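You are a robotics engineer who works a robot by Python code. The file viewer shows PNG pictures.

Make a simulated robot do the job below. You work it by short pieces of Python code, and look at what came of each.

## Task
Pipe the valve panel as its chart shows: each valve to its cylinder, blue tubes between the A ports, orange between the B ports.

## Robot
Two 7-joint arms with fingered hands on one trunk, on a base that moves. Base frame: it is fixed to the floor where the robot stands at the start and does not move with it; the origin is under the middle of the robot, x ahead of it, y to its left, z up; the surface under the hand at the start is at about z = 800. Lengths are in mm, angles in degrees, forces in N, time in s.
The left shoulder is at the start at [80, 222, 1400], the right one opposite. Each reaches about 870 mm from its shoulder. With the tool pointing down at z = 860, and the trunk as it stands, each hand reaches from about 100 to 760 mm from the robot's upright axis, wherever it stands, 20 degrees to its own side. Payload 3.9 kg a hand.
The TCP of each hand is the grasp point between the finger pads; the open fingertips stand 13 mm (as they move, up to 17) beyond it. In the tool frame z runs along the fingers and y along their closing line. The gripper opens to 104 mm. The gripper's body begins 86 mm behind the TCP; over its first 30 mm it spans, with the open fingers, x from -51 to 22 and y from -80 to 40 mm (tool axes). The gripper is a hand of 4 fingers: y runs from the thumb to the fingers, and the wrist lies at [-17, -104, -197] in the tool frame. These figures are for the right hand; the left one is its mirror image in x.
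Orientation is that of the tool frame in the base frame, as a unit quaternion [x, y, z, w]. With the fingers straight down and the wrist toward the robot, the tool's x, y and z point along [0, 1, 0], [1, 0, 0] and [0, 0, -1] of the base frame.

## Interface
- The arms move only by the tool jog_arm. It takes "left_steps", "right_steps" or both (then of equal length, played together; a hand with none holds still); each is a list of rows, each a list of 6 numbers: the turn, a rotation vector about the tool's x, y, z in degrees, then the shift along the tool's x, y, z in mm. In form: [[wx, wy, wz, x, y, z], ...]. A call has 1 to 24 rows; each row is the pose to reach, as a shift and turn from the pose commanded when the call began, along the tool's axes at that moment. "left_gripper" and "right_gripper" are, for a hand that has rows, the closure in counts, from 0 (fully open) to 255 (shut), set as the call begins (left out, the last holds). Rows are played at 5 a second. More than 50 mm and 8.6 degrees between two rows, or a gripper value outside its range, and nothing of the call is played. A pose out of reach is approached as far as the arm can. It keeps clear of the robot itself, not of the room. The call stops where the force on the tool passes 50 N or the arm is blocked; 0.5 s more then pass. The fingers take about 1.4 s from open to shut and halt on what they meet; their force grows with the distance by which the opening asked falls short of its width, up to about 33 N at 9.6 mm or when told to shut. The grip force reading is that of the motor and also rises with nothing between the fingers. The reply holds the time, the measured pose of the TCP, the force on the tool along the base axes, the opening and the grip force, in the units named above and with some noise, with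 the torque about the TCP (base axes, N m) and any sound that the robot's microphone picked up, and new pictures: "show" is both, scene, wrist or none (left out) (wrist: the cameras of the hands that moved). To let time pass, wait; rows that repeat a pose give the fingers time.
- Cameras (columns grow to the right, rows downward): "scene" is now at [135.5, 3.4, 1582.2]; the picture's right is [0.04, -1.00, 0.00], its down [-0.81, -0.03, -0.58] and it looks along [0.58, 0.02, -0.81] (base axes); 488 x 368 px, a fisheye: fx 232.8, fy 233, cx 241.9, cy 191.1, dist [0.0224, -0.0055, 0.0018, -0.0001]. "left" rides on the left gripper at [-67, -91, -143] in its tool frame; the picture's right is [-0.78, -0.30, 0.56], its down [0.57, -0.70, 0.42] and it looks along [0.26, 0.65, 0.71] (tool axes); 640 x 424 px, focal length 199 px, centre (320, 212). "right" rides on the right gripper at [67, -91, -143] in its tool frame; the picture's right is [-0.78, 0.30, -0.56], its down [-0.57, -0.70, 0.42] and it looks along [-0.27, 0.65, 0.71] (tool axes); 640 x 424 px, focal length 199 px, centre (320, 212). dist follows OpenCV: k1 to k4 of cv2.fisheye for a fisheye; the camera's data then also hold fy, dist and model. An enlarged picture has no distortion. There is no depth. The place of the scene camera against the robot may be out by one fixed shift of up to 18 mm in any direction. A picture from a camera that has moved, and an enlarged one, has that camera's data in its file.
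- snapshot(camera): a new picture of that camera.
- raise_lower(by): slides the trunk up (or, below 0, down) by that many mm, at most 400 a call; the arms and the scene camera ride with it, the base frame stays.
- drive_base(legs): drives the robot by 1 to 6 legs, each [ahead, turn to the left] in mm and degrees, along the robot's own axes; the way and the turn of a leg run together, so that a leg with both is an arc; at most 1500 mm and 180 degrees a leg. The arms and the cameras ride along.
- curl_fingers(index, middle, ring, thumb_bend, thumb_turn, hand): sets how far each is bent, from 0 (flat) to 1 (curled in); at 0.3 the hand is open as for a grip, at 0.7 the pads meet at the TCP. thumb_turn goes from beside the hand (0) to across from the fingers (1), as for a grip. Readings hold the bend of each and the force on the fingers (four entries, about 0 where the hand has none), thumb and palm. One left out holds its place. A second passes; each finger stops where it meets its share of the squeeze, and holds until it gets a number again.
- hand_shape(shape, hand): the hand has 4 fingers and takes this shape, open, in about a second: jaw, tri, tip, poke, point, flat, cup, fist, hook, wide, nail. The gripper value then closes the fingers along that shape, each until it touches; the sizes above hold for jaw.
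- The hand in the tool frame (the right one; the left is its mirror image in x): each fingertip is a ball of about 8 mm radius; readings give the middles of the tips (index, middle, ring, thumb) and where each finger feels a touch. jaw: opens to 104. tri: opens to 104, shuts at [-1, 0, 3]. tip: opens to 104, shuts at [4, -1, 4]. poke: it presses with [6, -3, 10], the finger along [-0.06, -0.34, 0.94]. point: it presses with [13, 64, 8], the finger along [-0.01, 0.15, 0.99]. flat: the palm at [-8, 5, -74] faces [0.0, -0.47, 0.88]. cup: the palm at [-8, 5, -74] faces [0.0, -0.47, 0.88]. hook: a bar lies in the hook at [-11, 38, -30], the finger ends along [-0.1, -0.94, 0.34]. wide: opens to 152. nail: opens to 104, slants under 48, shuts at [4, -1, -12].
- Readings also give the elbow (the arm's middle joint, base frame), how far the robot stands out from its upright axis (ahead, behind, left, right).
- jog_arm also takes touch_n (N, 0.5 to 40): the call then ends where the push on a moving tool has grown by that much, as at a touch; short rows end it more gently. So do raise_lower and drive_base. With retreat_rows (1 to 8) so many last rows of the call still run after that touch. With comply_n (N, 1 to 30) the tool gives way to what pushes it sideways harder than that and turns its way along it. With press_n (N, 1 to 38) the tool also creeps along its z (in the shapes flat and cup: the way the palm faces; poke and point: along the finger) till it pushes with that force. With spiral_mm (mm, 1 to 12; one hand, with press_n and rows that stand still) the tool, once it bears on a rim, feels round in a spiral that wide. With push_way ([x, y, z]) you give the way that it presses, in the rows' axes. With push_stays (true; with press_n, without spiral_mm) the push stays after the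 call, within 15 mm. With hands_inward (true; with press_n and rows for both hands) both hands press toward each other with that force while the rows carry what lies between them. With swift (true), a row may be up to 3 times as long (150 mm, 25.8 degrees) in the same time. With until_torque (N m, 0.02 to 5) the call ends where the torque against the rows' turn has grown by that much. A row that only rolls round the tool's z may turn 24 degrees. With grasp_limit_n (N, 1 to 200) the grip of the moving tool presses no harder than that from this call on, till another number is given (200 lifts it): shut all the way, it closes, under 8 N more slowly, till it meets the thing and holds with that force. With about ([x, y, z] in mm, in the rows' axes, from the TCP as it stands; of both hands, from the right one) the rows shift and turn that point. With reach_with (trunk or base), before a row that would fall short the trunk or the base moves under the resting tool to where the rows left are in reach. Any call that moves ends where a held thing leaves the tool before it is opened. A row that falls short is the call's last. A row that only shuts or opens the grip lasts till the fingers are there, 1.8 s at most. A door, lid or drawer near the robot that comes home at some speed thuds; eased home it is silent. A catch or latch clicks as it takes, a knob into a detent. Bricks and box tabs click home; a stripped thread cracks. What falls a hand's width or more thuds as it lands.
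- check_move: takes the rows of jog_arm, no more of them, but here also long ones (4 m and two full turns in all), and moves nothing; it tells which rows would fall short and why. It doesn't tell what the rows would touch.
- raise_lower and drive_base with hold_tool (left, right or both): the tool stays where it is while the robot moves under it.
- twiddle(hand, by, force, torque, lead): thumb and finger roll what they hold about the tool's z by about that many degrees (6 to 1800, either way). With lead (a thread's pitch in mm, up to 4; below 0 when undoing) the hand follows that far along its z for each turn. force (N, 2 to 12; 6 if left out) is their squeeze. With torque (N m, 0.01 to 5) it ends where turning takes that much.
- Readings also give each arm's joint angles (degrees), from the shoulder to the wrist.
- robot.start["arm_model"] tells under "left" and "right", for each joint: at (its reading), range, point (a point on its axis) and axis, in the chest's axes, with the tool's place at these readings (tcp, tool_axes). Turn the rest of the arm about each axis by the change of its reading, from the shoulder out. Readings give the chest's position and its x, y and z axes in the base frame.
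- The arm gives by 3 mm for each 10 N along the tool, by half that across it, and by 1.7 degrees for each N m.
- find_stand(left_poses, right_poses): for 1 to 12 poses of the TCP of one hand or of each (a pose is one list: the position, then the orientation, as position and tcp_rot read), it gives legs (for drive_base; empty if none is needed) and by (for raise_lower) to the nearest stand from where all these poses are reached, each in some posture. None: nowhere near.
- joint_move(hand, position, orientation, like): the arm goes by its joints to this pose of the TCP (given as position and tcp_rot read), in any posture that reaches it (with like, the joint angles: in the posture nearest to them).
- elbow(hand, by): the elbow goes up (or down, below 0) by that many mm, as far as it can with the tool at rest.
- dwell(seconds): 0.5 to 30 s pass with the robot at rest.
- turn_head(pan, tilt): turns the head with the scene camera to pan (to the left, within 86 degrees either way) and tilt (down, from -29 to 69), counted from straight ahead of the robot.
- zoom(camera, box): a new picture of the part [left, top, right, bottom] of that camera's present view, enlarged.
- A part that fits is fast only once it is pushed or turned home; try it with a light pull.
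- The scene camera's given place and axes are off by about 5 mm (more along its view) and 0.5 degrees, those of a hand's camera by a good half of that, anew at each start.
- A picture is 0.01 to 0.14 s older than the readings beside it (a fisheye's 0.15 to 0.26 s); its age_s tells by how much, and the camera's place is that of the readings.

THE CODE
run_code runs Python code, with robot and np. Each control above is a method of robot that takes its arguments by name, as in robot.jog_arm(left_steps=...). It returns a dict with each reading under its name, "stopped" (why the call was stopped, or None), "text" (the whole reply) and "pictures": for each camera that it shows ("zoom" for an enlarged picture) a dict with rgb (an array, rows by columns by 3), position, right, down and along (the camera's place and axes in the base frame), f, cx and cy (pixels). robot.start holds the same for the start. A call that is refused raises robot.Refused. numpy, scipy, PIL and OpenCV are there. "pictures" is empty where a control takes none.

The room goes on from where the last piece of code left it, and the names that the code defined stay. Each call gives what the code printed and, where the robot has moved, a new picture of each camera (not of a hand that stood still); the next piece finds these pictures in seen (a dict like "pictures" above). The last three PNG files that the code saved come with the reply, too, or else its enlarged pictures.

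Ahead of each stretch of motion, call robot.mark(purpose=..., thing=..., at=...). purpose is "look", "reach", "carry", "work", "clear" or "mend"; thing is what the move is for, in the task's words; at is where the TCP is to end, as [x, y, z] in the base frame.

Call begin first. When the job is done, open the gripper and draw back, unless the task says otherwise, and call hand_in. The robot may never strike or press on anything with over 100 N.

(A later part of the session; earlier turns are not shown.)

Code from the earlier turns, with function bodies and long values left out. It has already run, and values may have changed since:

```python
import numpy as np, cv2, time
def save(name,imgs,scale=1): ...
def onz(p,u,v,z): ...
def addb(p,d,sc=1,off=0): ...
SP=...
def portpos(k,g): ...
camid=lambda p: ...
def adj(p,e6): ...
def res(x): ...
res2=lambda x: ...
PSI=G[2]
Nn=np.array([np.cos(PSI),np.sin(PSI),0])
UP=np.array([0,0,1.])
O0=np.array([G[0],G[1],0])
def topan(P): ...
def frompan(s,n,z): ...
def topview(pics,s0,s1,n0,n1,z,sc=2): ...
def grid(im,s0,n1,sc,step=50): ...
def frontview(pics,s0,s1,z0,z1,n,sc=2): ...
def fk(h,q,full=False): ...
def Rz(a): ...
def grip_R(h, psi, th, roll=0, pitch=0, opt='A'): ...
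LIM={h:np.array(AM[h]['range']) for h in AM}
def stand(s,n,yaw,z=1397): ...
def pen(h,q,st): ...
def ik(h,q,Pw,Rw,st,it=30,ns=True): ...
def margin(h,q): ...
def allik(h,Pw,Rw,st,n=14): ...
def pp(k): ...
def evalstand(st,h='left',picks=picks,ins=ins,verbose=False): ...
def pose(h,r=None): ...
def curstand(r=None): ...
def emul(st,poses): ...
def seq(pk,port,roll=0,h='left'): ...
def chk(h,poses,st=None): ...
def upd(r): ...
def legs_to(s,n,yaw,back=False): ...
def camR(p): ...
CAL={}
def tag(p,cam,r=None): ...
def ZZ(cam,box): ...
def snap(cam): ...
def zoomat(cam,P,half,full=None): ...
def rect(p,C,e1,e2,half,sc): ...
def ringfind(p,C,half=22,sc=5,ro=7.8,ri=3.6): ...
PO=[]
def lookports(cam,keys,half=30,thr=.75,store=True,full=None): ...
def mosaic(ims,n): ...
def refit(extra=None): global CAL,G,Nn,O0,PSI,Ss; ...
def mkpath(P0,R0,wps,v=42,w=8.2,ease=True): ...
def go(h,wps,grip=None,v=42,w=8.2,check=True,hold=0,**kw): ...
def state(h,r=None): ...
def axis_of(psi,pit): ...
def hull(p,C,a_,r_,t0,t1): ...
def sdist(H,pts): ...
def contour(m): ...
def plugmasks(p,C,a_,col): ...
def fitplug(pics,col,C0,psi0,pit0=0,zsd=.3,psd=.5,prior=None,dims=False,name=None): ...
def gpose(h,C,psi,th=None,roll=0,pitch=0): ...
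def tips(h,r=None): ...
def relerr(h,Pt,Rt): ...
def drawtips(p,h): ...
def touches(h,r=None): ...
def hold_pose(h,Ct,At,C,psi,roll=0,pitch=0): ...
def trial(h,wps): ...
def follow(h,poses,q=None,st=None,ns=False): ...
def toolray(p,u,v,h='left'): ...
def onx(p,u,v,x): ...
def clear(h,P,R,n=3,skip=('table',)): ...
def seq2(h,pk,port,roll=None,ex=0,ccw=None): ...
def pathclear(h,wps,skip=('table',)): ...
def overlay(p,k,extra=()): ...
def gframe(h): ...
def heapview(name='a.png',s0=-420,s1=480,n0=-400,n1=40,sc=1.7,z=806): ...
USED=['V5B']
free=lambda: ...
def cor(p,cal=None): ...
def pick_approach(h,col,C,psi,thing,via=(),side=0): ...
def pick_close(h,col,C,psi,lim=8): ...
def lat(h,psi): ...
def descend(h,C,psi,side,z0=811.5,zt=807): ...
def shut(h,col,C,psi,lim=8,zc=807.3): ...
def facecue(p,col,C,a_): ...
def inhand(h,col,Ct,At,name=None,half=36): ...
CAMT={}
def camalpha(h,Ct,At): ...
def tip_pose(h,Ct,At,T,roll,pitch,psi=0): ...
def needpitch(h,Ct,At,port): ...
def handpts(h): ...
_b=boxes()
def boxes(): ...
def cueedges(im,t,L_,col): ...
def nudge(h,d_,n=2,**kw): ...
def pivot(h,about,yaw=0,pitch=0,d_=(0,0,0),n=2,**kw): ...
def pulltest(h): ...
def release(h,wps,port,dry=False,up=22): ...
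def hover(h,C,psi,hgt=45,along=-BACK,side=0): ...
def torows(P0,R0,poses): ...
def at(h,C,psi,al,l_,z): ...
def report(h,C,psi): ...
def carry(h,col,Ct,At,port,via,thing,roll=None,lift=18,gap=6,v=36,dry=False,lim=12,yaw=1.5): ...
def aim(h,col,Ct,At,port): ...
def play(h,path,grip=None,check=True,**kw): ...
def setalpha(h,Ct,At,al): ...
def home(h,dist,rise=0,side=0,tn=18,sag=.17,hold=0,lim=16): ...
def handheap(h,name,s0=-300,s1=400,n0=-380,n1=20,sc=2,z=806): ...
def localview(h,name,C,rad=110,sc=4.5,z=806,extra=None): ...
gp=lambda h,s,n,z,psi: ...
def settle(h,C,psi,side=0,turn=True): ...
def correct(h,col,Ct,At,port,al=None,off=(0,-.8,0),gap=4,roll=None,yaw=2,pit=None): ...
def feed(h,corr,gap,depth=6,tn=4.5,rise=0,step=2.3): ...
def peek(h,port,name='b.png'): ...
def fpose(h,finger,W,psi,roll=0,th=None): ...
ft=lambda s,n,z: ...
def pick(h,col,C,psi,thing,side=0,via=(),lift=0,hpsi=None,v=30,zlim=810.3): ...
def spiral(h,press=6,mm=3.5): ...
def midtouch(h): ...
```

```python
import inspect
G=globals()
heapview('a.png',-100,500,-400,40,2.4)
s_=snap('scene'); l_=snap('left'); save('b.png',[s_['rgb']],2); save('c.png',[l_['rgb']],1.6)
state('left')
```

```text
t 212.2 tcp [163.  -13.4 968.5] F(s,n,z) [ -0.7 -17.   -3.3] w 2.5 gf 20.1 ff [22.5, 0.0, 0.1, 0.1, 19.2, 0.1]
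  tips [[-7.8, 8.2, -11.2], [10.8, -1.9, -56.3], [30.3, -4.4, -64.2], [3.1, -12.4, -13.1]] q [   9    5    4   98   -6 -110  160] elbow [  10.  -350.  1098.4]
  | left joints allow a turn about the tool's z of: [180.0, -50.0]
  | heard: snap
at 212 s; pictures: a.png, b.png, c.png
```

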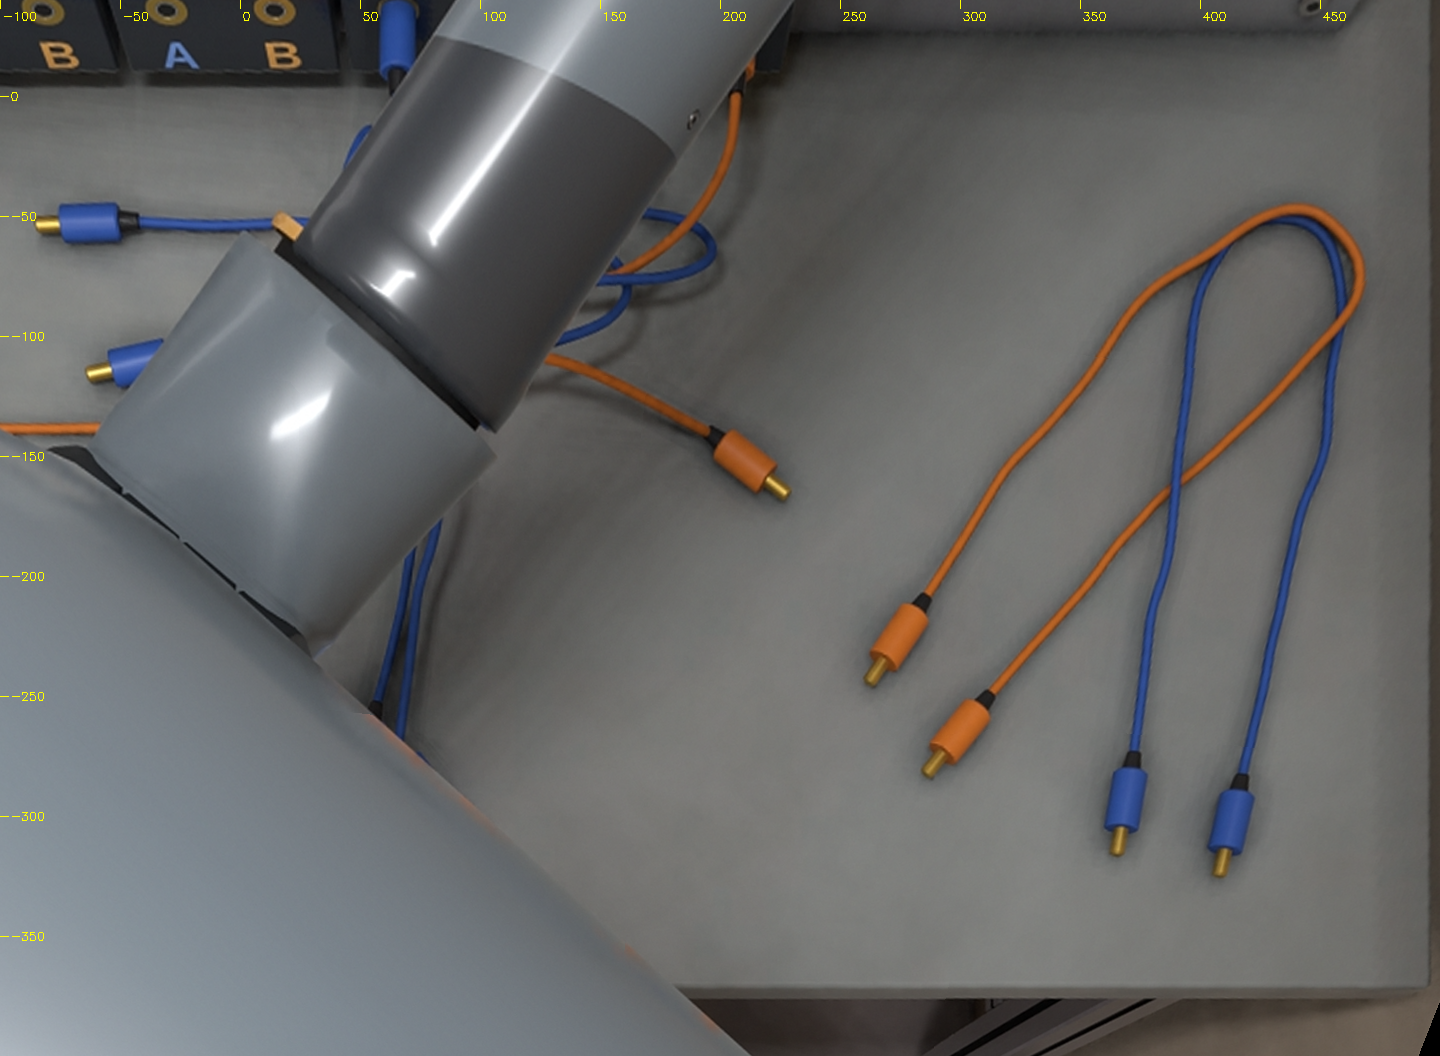

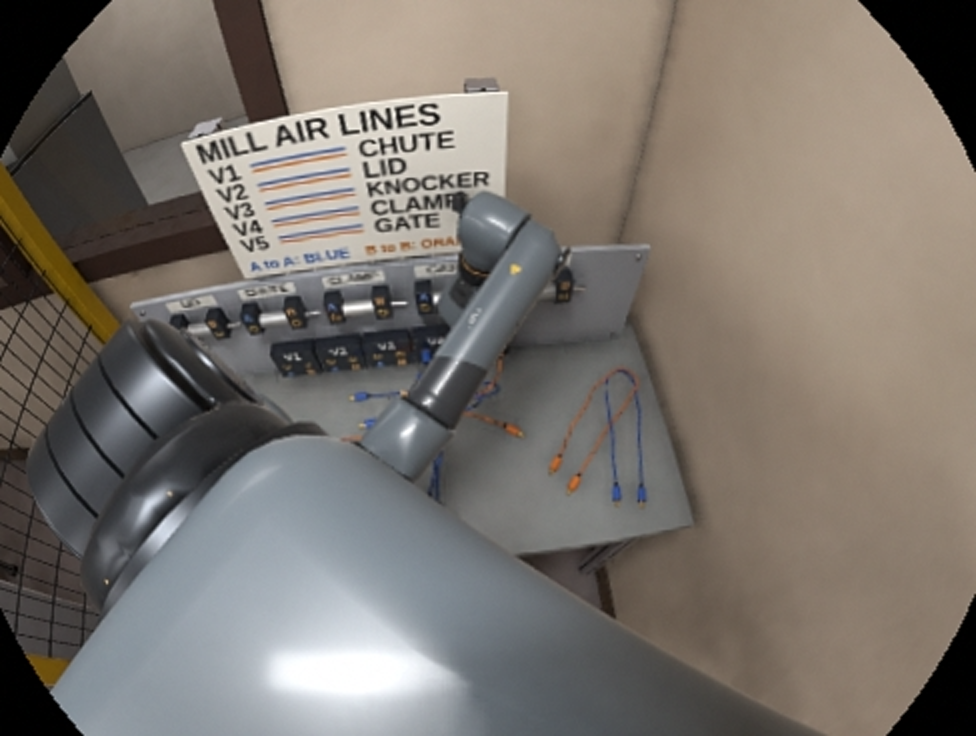

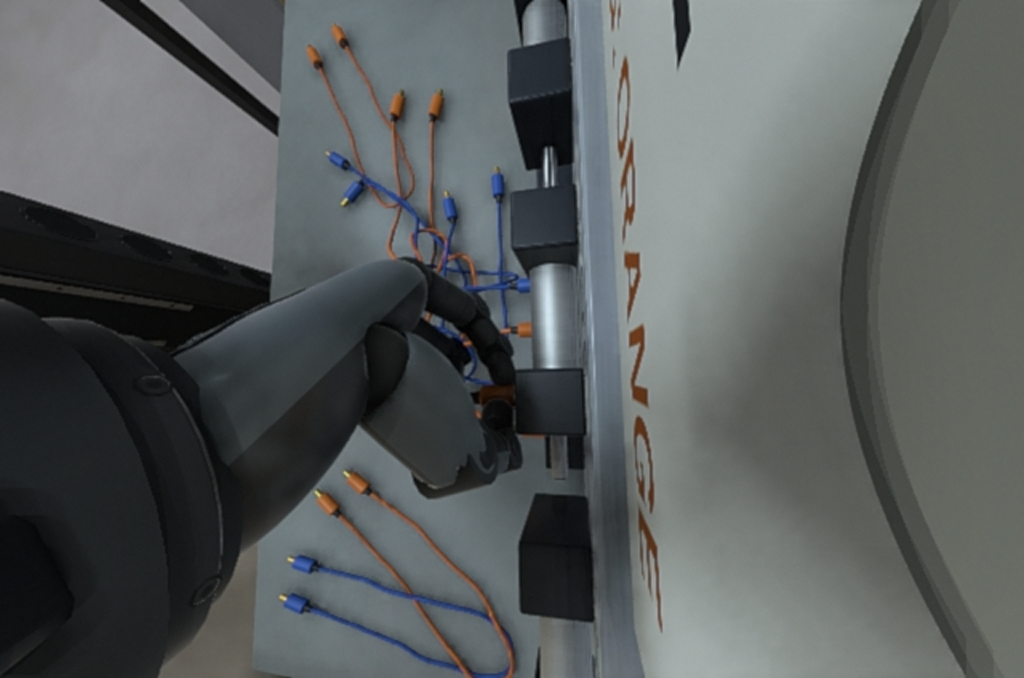

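```python
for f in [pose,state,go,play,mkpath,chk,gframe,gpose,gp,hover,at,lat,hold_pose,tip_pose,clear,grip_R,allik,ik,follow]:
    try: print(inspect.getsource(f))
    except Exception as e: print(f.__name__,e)
print(_b)
robot.mark(purpose='work',thing='orange plug in GATE B',at=pose('left')[0].tolist())
print(pulltest('left')); state('left'); peek('left','GAB')
```

```text
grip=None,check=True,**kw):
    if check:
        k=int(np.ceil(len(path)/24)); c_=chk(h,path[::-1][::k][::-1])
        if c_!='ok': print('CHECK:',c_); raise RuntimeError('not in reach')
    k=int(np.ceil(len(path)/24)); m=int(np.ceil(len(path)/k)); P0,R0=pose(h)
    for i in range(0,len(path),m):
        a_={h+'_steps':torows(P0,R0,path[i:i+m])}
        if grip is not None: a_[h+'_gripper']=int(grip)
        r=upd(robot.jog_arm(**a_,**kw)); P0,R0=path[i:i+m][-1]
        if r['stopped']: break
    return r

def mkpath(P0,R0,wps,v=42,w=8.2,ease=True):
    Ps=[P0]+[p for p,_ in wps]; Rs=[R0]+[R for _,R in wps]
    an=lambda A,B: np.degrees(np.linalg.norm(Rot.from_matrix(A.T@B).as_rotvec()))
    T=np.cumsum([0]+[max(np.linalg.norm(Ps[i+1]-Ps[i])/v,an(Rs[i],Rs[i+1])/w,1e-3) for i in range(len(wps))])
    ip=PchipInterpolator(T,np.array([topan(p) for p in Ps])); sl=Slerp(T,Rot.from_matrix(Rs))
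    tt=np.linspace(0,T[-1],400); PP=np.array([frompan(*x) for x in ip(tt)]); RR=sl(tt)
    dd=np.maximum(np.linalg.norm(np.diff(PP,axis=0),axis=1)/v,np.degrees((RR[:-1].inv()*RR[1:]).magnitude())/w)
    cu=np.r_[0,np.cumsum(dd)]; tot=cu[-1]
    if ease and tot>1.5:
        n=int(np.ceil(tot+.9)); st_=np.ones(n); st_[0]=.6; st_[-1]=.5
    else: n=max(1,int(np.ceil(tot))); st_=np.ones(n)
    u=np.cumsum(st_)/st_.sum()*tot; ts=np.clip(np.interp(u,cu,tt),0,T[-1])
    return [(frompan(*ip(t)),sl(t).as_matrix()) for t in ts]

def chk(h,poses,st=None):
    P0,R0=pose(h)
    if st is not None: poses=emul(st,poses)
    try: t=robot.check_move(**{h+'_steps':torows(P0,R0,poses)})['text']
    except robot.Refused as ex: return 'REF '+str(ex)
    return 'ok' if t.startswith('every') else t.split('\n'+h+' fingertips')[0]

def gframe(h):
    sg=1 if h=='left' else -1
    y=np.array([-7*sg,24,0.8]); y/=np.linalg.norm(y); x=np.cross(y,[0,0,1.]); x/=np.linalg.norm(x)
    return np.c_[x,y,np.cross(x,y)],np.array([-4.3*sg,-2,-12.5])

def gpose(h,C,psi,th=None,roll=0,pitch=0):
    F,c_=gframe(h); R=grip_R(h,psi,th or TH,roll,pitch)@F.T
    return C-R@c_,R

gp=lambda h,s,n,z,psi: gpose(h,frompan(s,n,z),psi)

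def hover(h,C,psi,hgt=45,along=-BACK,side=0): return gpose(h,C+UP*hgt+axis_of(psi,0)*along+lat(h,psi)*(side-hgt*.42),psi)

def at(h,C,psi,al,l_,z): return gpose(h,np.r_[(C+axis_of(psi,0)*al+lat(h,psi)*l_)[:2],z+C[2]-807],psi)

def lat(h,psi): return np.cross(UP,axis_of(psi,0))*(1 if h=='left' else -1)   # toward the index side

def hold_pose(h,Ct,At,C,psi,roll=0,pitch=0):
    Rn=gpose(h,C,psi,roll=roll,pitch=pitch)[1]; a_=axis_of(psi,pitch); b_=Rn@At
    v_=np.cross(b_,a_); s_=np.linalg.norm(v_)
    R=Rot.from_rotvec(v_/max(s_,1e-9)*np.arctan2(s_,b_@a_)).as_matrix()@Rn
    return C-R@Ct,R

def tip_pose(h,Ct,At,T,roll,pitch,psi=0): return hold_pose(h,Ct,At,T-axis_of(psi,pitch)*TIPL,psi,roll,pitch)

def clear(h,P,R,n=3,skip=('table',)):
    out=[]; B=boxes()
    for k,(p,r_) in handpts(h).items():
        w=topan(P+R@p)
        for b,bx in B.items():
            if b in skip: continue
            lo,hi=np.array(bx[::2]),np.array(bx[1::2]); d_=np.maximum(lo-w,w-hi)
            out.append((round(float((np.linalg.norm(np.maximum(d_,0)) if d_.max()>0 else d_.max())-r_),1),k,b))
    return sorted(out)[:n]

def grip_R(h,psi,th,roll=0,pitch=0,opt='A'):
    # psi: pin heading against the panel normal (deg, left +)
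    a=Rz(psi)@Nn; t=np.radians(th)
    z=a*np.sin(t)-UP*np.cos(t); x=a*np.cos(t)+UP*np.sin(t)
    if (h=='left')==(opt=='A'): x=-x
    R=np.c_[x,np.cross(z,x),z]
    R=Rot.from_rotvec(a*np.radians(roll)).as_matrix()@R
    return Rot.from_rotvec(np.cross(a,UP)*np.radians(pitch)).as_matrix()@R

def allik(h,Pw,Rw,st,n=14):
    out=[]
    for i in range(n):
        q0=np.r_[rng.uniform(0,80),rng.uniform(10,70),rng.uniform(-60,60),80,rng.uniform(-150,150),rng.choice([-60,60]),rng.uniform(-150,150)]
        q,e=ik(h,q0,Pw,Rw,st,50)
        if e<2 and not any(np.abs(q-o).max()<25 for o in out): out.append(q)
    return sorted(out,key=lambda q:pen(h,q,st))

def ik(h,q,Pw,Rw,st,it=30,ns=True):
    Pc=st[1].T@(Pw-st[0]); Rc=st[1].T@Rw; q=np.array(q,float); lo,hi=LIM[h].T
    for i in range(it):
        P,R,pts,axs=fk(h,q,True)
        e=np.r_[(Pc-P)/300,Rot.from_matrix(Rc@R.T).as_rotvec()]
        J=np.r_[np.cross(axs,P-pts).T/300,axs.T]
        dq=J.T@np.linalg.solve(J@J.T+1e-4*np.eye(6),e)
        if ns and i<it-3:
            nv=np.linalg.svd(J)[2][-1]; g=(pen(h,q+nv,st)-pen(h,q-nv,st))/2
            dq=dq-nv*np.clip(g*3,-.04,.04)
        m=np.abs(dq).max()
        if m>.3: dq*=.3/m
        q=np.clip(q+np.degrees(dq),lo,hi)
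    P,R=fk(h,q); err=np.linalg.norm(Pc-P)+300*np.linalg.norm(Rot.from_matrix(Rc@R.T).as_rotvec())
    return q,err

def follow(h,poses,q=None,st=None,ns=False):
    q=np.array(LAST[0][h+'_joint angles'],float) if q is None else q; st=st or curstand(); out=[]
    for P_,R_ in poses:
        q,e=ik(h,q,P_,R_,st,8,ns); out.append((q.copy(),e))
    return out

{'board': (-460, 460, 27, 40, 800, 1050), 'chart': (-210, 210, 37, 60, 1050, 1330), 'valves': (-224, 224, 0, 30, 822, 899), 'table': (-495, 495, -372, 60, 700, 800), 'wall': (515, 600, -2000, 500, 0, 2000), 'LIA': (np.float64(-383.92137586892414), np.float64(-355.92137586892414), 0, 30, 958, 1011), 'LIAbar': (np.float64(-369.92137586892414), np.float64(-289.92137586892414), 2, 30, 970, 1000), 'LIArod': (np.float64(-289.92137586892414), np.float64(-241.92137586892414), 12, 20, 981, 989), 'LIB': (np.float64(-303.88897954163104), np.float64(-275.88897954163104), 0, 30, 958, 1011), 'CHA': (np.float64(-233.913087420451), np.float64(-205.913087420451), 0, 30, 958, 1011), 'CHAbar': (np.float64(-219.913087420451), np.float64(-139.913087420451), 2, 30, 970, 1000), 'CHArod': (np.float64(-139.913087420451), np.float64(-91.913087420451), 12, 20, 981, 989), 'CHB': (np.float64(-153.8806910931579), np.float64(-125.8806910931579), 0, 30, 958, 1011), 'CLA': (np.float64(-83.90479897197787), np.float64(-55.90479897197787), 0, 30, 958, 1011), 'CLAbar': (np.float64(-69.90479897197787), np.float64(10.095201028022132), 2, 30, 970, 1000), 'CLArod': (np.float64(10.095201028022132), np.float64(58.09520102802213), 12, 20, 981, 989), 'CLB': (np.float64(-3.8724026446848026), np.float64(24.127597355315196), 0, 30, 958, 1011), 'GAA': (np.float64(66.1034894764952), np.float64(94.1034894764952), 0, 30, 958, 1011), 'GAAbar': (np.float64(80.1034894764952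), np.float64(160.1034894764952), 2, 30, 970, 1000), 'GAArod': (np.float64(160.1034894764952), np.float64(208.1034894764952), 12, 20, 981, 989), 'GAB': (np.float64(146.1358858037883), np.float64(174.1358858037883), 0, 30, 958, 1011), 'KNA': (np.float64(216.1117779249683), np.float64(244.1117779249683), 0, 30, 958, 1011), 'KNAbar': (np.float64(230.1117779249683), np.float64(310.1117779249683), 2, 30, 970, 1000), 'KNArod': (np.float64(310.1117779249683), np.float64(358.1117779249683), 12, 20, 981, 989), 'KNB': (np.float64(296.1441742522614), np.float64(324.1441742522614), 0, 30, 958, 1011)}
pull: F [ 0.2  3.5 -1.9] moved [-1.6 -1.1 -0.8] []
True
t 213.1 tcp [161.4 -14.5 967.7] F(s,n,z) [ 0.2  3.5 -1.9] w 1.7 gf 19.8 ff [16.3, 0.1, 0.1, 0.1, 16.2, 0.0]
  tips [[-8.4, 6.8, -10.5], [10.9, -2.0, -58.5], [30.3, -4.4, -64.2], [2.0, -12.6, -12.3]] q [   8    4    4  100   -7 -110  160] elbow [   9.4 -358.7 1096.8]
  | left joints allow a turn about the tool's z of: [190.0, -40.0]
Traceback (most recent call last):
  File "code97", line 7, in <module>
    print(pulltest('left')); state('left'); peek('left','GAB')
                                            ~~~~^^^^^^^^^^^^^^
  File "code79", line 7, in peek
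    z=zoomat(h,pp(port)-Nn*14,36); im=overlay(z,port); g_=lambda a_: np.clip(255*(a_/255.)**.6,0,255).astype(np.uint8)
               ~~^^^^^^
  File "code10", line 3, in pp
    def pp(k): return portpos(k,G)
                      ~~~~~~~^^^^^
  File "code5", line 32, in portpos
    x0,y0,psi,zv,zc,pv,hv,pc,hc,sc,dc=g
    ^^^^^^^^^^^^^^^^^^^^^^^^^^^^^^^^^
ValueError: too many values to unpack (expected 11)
at 213 s; pictures: scene
```

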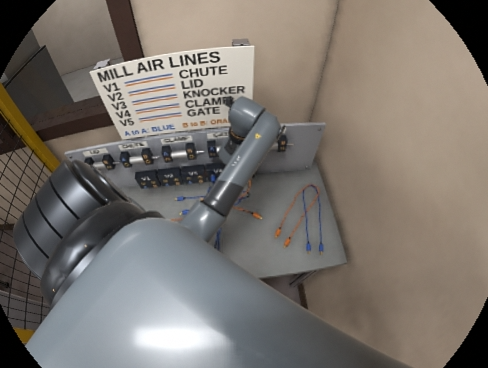

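```python
print(O0,np.degrees(PSI),len(PO))
print({c_:(CAL[c_][:3].round(1).tolist(),np.degrees(CAL[c_][3:]).round(2).tolist()) for c_ in CAL})
```

```text
[744.3 203.4   0. ] 21.59663880076589 122
{'scene': ([-1.9, -0.1, 2.0], [-0.16, 0.07, 0.33]), 'left': ([2.4, 0.6, 0.5], [-0.09, 0.14, -0.1]), 'right': ([1.5, -0.8, -2.7], [0.46, 0.27, 0.06]), 'shift': ([1.6, 15.3, -10.3], [])}
at 213 s; pictures: none, as the robot has not moved
```

```python
O0_old,PSI_old=O0.copy(),PSI; import copy; CAL_old=copy.deepcopy(CAL)
G=np.array([O0[0],O0[1],PSI,855,975.5,90,21,150,40,-29.9,0.])
print(SP)
print({k:topan(pp(k)).round(1).tolist() for k in ['LIA','GAB','V1A','V5B']})
refit()
print(O0-O0_old,np.degrees(PSI-PSI_old))
print({k:topan(pp(k)).round(1).tolist() for k in SP})
peek('left','GAB')
```

```text
{'V1A': -2, 'V1B': -2, 'V2A': -1, 'V2B': -1, 'V3A': 0, 'V3B': 0, 'V4A': 1, 'V4B': 1, 'V5A': 2, 'V5B': 2, 'LIA': -2, 'LIB': -2, 'CHA': -1, 'CHB': -1, 'CLA': 0, 'CLB': 0, 'GAA': 1, 'GAB': 1, 'KNA': 2, 'KNB': 2}
{'LIA': [-369.9, -0.0, 975.5], 'GAB': [160.1, -0.0, 975.5], 'V1A': [-201.0, -0.0, 855.0], 'V5B': [201.0, 0.0, 855.0]}
G [744.3 203.4   0.4 855.1 975.5  90.   21.  150.   40.  -29.9  -0.2] 21.6 sd [1.  0.6 1.2] rms 0.63
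{'scene': ([-1.9, -0.1, 2.0], [-0.16, 0.07, 0.33]), 'left': ([2.4, 0.6, 0.5], [-0.09, 0.14, -0.1]), 'right': ([1.5, -0.8, -2.7], [0.46, 0.27, 0.06]), 'shift': ([1.6, 15.3, -10.3], [])}
[-0. -0.  0.] 3.840858370176921e-06
{'V1A': [-201.1, 0.0, 855.1], 'V1B': [-159.1, 0.0, 855.1], 'V2A': [-111.1, 0.0, 855.1], 'V2B': [-69.0, 0.0, 855.1], 'V3A': [-21.0, 0.0, 855.1], 'V3B': [21.0, -0.0, 855.1], 'V4A': [69.0, -0.0, 855.1], 'V4B': [111.1, -0.0, 855.1], 'V5A': [159.1, -0.0, 855.1], 'V5B': [201.1, -0.0, 855.1], 'LIA': [-369.9, -0.2, 975.5], 'LIB': [-289.9, -0.2, 975.5], 'CHA': [-219.9, -0.2, 975.5], 'CHB': [-139.9, -0.2, 975.5], 'CLA': [-69.9, -0.2, 975.5], 'CLB': [10.1, -0.2, 975.5], 'GAA': [80.1, -0.2, 975.5], 'GAB': [160.1, -0.2, 975.5], 'KNA': [230.1, -0.2, 975.5], 'KNB': [310.1, -0.2, 975.5]}
cam [ 142.2   21.1 1144.3]
at 213 s; pictures: b.png
```

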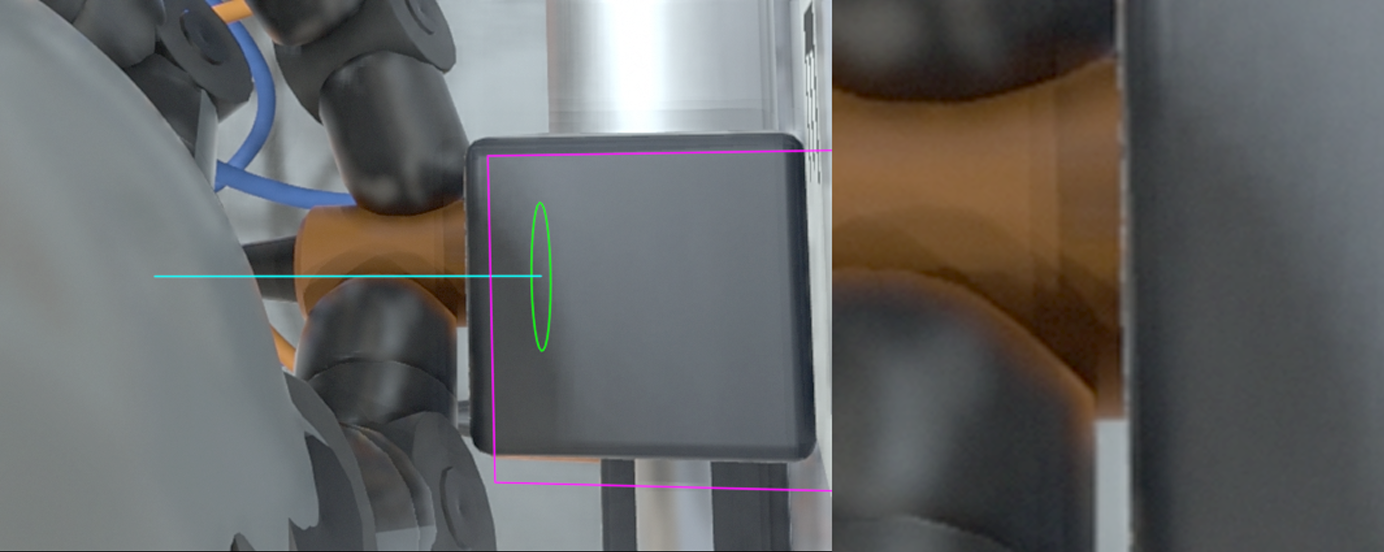

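```python
h='left'
if 'GAB' not in USED: USED.append('GAB')
C,psi,_,cst=fitplug([zoomat('scene',frompan(274,-225,807),30)],'O',frompan(274,-225,807),150,name='a.png'); print(topan(C),psi,cst)
psi-=360
wps=[gp(h,200,-130,960,-60),gp(h,250,-190,900,-140),hover(h,C,psi,45)]
print(release(h,wps,'GATE B',dry=True))
P,R=pose(h)
for q,e in follow(h,mkpath(P,R,wps+[at(h,C,psi,-6,-3,809)]))[::4]: print(q.round(0),round(e,1))
```

```text
[ 274.6 -225.6  807. ] 146.0295218135421 13.435768714315712
clear (27.8, 'wrist', 'plugGAB') 31
ok
[   6.    5.    1.  101.   -8. -110.  158.] 0.0
[  -5.   12.  -18.  111.  -16. -103.  144.] 0.0
[-10.  23. -33. 114. -24. -94. 133.] 0.0
[-14.  37. -39. 119. -20. -73. 119.] 0.0
[-10.  50. -44. 116.  -9. -48. 101.] 0.0
[  8.  63. -60. 111.  13. -24.  77.] 0.0
[  58.   65. -114.  103.   52.    2.   46.] 0.0
[  74.   36. -147.   79.   46.   31.   54.] 0.6
at 213 s; pictures: scene, a.png
```

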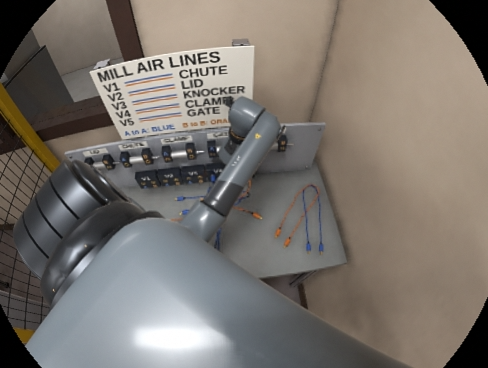

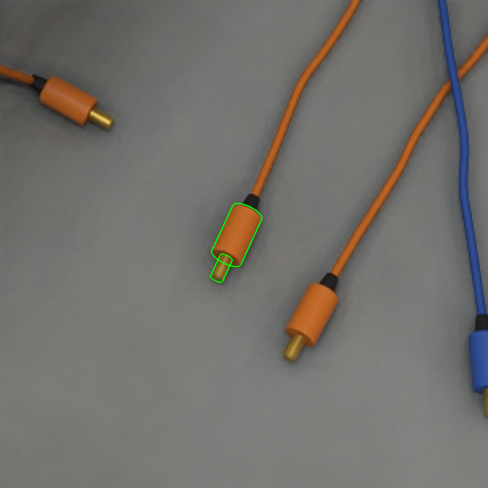

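```python
pre=[gp(h,190,-80,980,-20),gp(h,200,-130,960,-60),gp(h,250,-190,900,-140)]
sq=seq2(h,(274.6,-225.6,146),'V3B',roll=-28)
print(chk(h,pre+sq))
P,R=pose(h)
for q,e in follow(h,mkpath(P,R,pre+sq),ns=True)[::4]: print(q.round(0),round(e,1))
print(robot.check_move(left_steps=torows(P,R,pre+sq[:2]))['text'])
```

```text
ok
[   7.    7.   -1.  100.   -7. -111.  161.] 0.0
[   4.    8.  -20.   98.  -26. -115.  150.] 0.0
[-11.  10. -26. 110. -35. -96. 128.] 0.0
[-21.  19. -29. 116. -29. -72. 108.] 0.0
[-19.  34. -32. 116. -12. -52.  89.] 0.0
[ -6.  52. -44. 113.  14. -34.  67.] 0.0
[ 26.  65. -73. 109.  55. -20.  31.] 0.0
[ 41.  56. -78.  95. 104. -37. -31.] 0.0
[ 32.  53. -76.  90.  92. -28. -16.] 0.0
[ 13.  64. -64. 106.  43. -24.  47.] 0.0
[ -9.  59. -43. 111.  18. -36.  80.] 0.0
[-20.  49. -31. 112.   9. -49. 103.] 0.0
[-24.  35. -20. 110.   4. -65. 119.] 0.0
[-26.  17.  -7. 108.  -3. -73. 131.] 0.0
[-19.   7.   4. 103.  -5. -82. 149.] 0.0
every row is in reach
left fingertips at the last pose, as now bent (base frame): [[631.0, -145.0, 806.0], [666.0, -137.0, 843.0], [686.0, -133.0, 841.0], [640.0, -124.0, 806.0]]
at 213 s; pictures: scene
```

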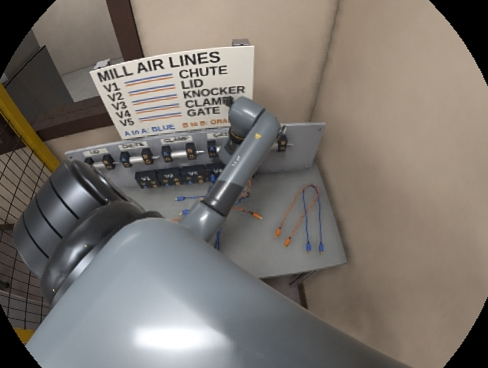

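```python
print(clear(h,*at(h,C,psi,-6,-3,809),3))
r=release(h,wps,'GATE B'); state(h)
C,psi_,_,cst=fitplug([zoomat(h,C,36)],'O',C,psi,name='a.png'); print(topan(C),psi_,cst); psi=psi_
z=zoomat('scene',pp('GAB')-Nn*15,25); save('b.png',[z['rgb']])
```

```text
[(33.4, 'wrist', 'plugGAB'), (44.7, 'wrist', 'KNA'), (47.0, 'wrist', 'KNAbar')]
clear (27.8, 'wrist', 'plugGAB') 31
t 221.9 tcp [ 262.8 -212.1  838.5] F(s,n,z) [-0.3  0.   0.4] w 25.4 gf 0.1 ff [0.1, 0.0, 0.0, 0.0, 0.0, 0.0]
  tips [[-9.3, 18.9, -12.2], [11.1, -4.3, -45.7], [29.5, -6.4, -54.0], [0.3, -20.4, -12.9]] q [  75   43 -144   84   36   28   59] elbow [  63.6 -137.4 1341.3]
  | left joints allow a turn about the tool's z of: [70.0, -200.0]
[ 274.8 -227.9  807. ] -214.0380679904943 2.763507851099902
at 222 s; pictures: scene, left, a.png, b.png
```

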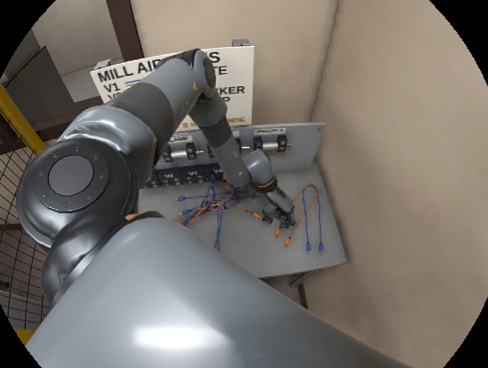

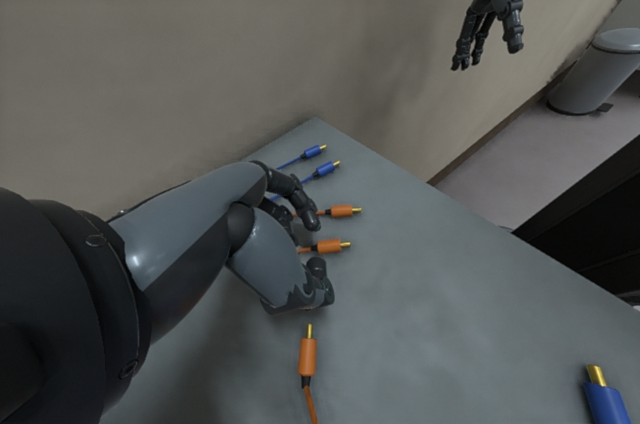

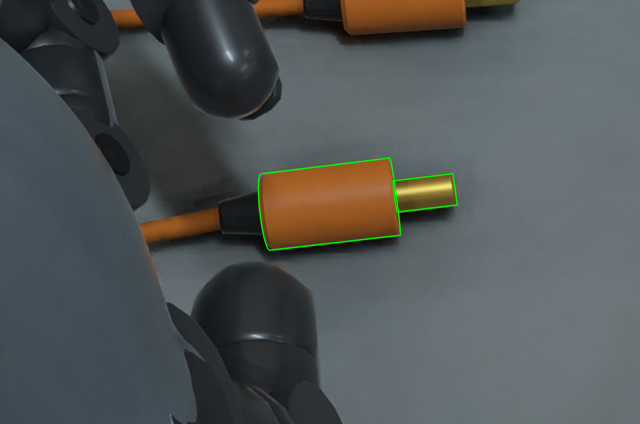

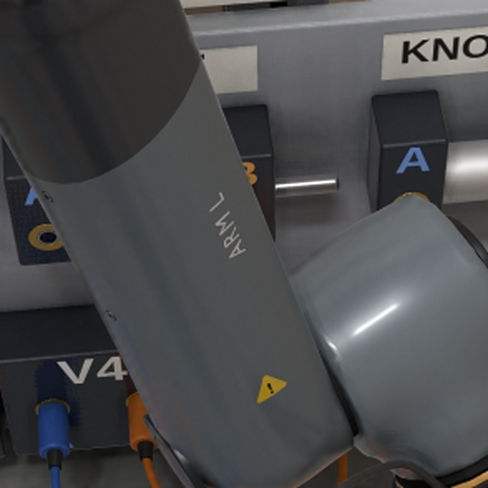

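```python
print(LIM['left'].tolist())
sq=seq2(h,(274.8,-227.9,146),'V3B',roll=-28)[1:]
print(chk(h,sq))
P,R=pose(h)
for q,e in follow(h,mkpath(P,R,sq),ns=False)[::3]: print(q.round(0),round(e,1))
```

```text
[[-66.0, 170.0], [-23.0, 147.0], [-147.0, 147.0], [2.0, 144.0], [-164.0, 164.0], [-115.0, 115.0], [-172.0, 172.0]]
ok
[  72.   39. -142.   80.   37.   28.   59.] 0.0
[  62.   49. -127.   88.   46.   12.   54.] 0.0
[ 32.  66. -88. 102.  40. -12.  56.] 0.0
[  7.  68. -63. 109.  20. -26.  80.] 0.0
[ -6.  65. -50. 111.  11. -35. 100.] 0.0
[-14.  60. -41. 112.   8. -46. 117.] 0.0
[-18.  54. -35. 112.   8. -58. 132.] 0.0
[-22.  49. -28. 111.   9. -65. 147.] 0.0
[-24.  42. -21. 110.  11. -71. 161.] 0.0
[-21.  34. -13. 106.  13. -79. 172.] 1.1
at 222 s; pictures: scene
```

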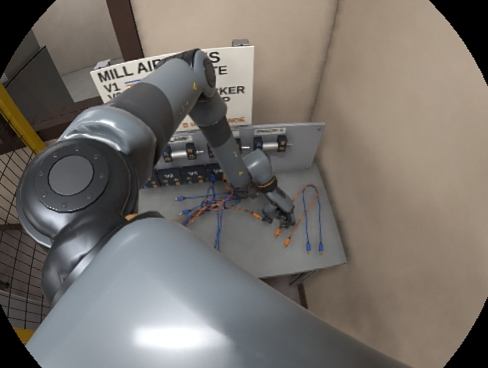

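```python
Ct,At,C,psi=pick(h,'O',C,psi,'orange plug for V3 B',side=-2)
```

```text
plug [ 274.  -226.8  806.9] -214.1 6.5
STOPPED: stopped in row 6 (left hand): the force on the tool changed by as much as was asked; the commanded pose now lies on the row's line, as far along as the tool got
tips z [809.2 810.1] lat [ 20.8 -19.6] along [-7.5 -4.8] [[291.0, -228.9, 801.2], None, None, [266.5, -212.6, 801.1]] [0.7, 0.0, 0.0, 0.1, 1.0, 0.0]
t 226.1 tcp [ 276.1 -222.8  795. ] F(s,n,z) [-0.5 -0.7  1.1] w 10.0 gf 3.2 ff [2.2, 0.0, 0.1, 0.0, 4.1, 0.1]
  tips [[-8.6, 10.3, -12.3], [11.6, -3.6, -52.6], [30.0, -7.2, -60.0], [-1.3, -16.8, -13.9]] q [  64   39 -135   71   24   30   68] elbow [  59.5 -150.9 1279.3]
  | left joints allow a turn about the tool's z of: [40.0, -190.0]
[[281.0, -224.6, 807.9], None, None, [269.6, -216.4, 804.5]]
plug [ 272.3 -225.6  807.2] -214.3 9.9
[-8.4 -3.8 -9.4] [-0.872, -0.274, 0.407]
at 226 s; pictures: scene, left, a.png, b.png
```

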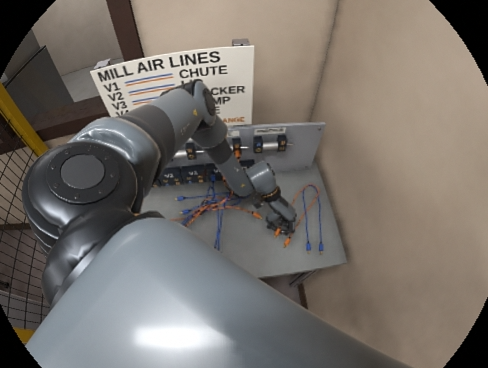

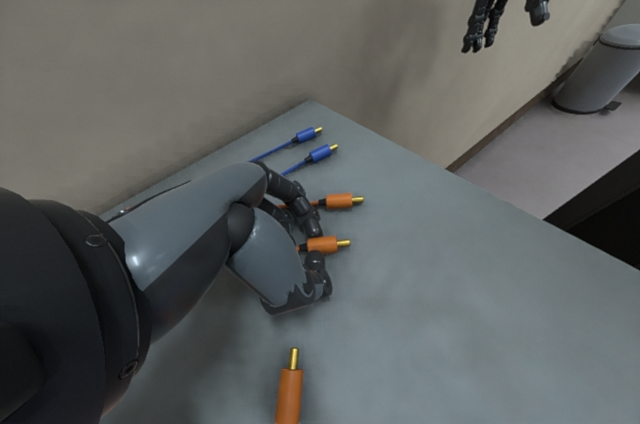

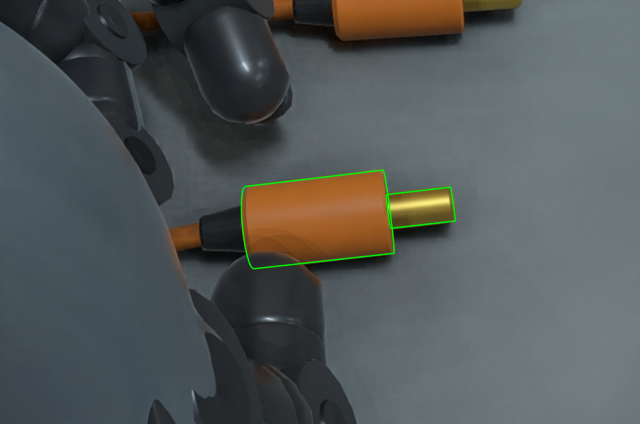

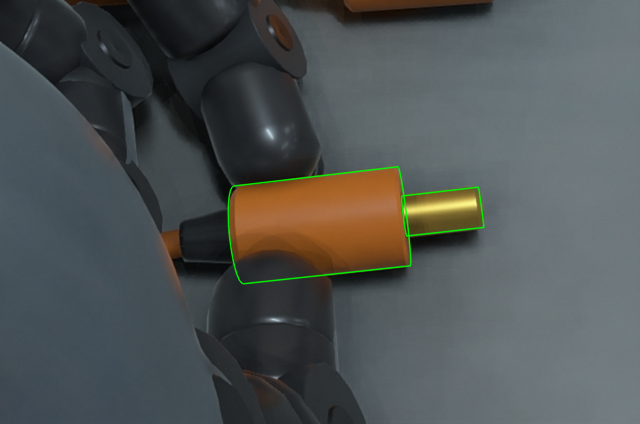

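```python
via=[(245,-245,850,-175,0),(150,-235,875,-105,.2),(55,-155,880,-40,.6),(23,-80,864,-6,1)]
r=carry(h,'O',Ct,At,'V3B',via,'orange plug to V3 B',lim=10)
if r: Ct,At=aim(h,'O',Ct,At,'V3B')
```

```text
pitch 0.2 rows 29 clear (8.0, 'cam', 'CLB') seated [(1.9, 'cam', 'board'), (1.9, 'thip', 'valves'), (7.3, 'cam', 'CLB')]
t 232.9 tcp [ 26.8 -34.6 846. ] F(s,n,z) [-0.3 -1.3  0.2] w 4.3 gf 4.2 ff [7.0, 0.0, 0.0, 0.2, 7.0, 0.0]
  tips [[-8.3, 6.4, -11.2], [11.1, -1.8, -57.9], [29.8, -4.8, -63.3], [0.9, -14.9, -13.1]] q [-14  13   4  98   0 -84 156] elbow [-103.8 -412.2 1099.2]
  | left joints allow a turn about the tool's z of: [120.0, -130.0]
inhand: C [ 25.4 -27.1 857.9] psi -3.5 pit 2.1 cost 25.8 tip [ 26.8  -4.4 858.7] Ct [-9.7 -7.4 -7.1] d 0.58 alpha 4.2 (was 3.7) pinch at -8.6
port [ 21.   -0.  855.1] touch [[17.7, -35.5, 854.9], None, None, [29.4, -35.7, 860.2]]
at 234 s; pictures: scene, left, a.png
```

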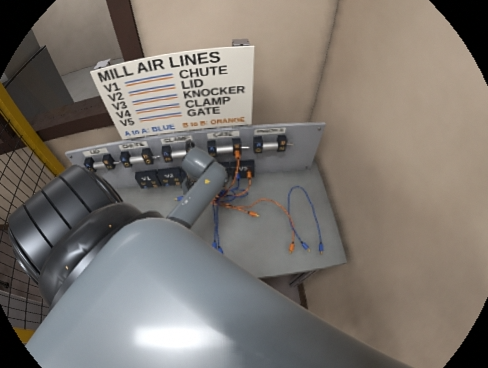

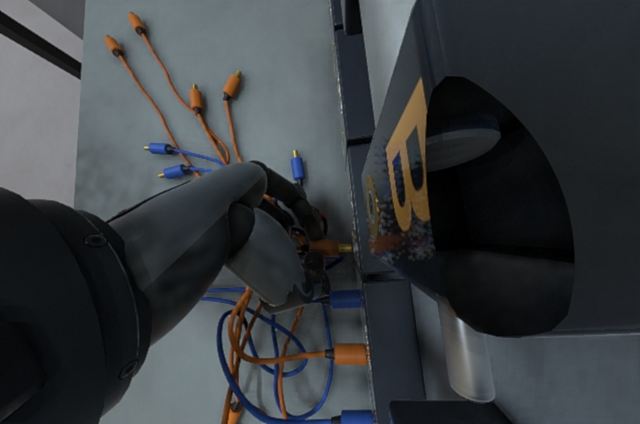

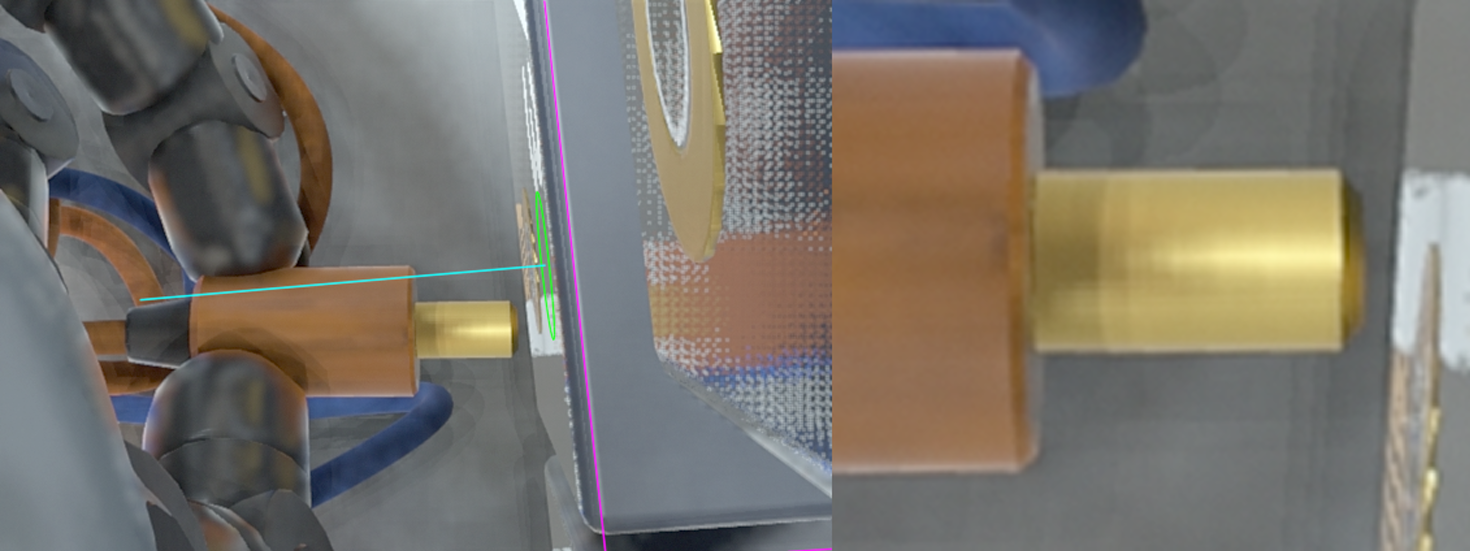

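```python
robot.mark(purpose='work',thing='orange plug into V3 B',at=(pp('V3B')-Nn*19-UP*11).tolist())
Ct,At=correct(h,'O',Ct,At,'V3B',al=3.8,off=(-.3,-1.5,0),gap=4,yaw=1.5)
P,R=pose(h); print('cam',topan(P+R@CAMT[h]['position']),clear(h,P,R))
```

```text
t 234.3 tcp [ 24.7 -35.3 842.5] F(s,n,z) [ 0.5 -1.4  0.3] w 3.7 gf 4.0 ff [5.8, 0.1, 0.1, 0.0, 5.7, 0.1]
  tips [[-8.3, 6.4, -11.2], [11.3, -2.5, -54.9], [29.4, -5.4, -63.7], [0.2, -14.7, -13.0]] q [-12  12   5  97   0 -86 160] elbow [ -95.9 -411.6 1094.4]
  | left joints allow a turn about the tool's z of: [130.0, -130.0]
pitch 0.8
inhand: C [ 21.6 -26.6 853.5] psi 1.7 pit -2.4 cost 22.3 tip [ 21.   -4.  852.5] Ct [-11.   -6.5  -6.4] d 0.00 alpha 1.0 (was 4.9) pinch at -9.5
port [ 21.   -0.  855.1] touch [[15.3, -36.4, 851.5], None, None, [27.7, -35.9, 856.3]]
cam [   9.1   -8.4 1021. ] [(6.6, 'cam', 'CLB'), (9.5, 'thip', 'plugV4A'), (17.7, 'cam', 'CLAbar')]
at 235 s; pictures: scene, left, a.png
```

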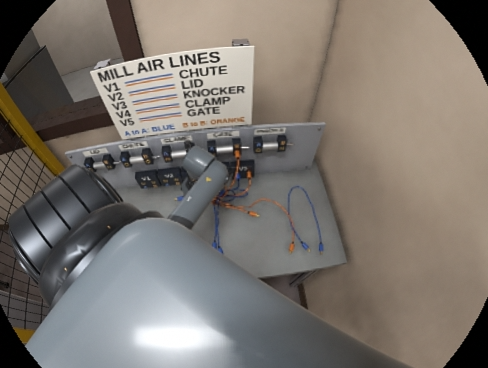

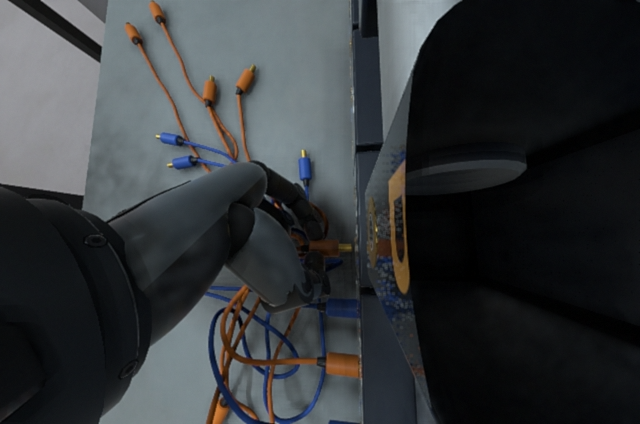

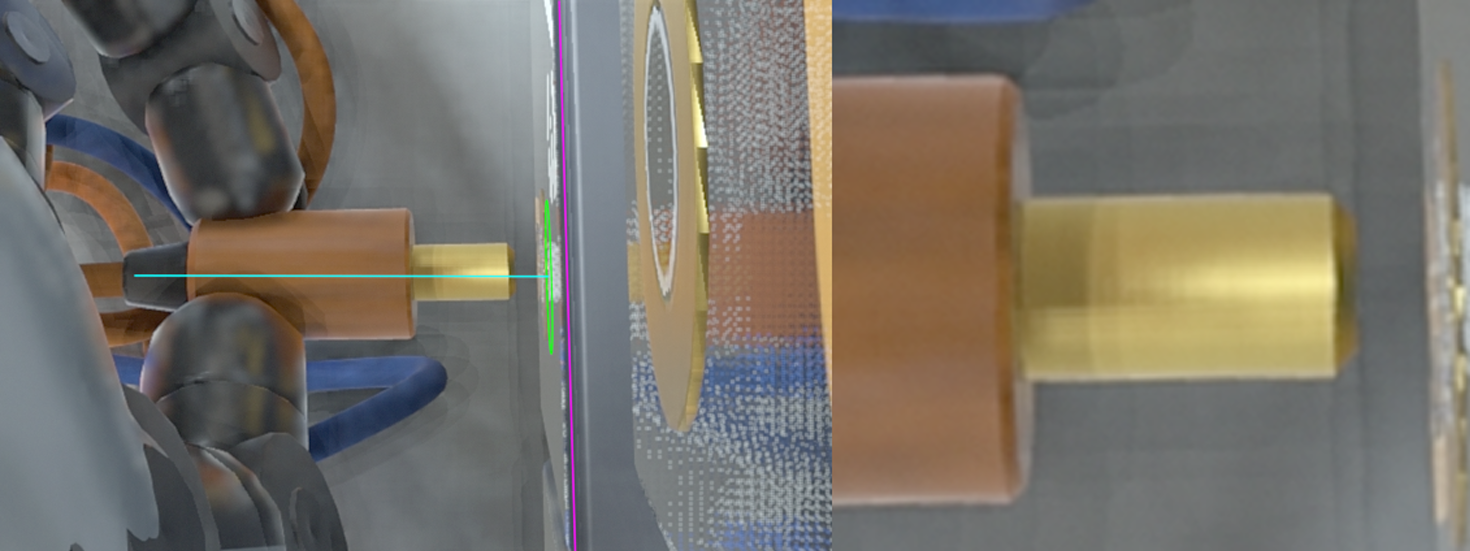

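```python
Ct,At=setalpha(h,Ct,At,3.5)
d=feed(h,(0,.7),3.3,rise=.3); print(d); peek(h,'V3B')
```

```text
STOPPED: stopped in row 5 (left hand): the force on the tool changed by as much as was asked; the commanded pose now lies on the row's line, as far along as the tool got
t 236.7 tcp [ 21.9 -30.9 842.6] F(s,n,z) [-0.3 -1.2  0.7] w 3.6 gf 8.7 ff [10.2, 0.0, 0.1, 0.1, 9.6, 0.0]
  tips [[-8.3, 6.4, -11.2], [11.5, -3.4, -56.9], [29.3, -3.9, -64.6], [2.3, -15.9, -12.9]] q [-12  12   5  96   0 -86 159] elbow [ -91.3 -407.7 1097.8]
  | left joints allow a turn about the tool's z of: [130.0, -130.0]
  | stopped in row 5 (left hand): the force on the tool changed by as much as was asked; the commanded pose now lies on the row's line, as far along as the tool got
moved [-2.8  4.3  0.1] [[12.6, -31.1, 850.1], None, None, [24.9, -31.0, 854.3]]
1.035288459725213
cam [   6.3   -4.1 1021.1]
at 237 s; pictures: scene, left, b.png
```

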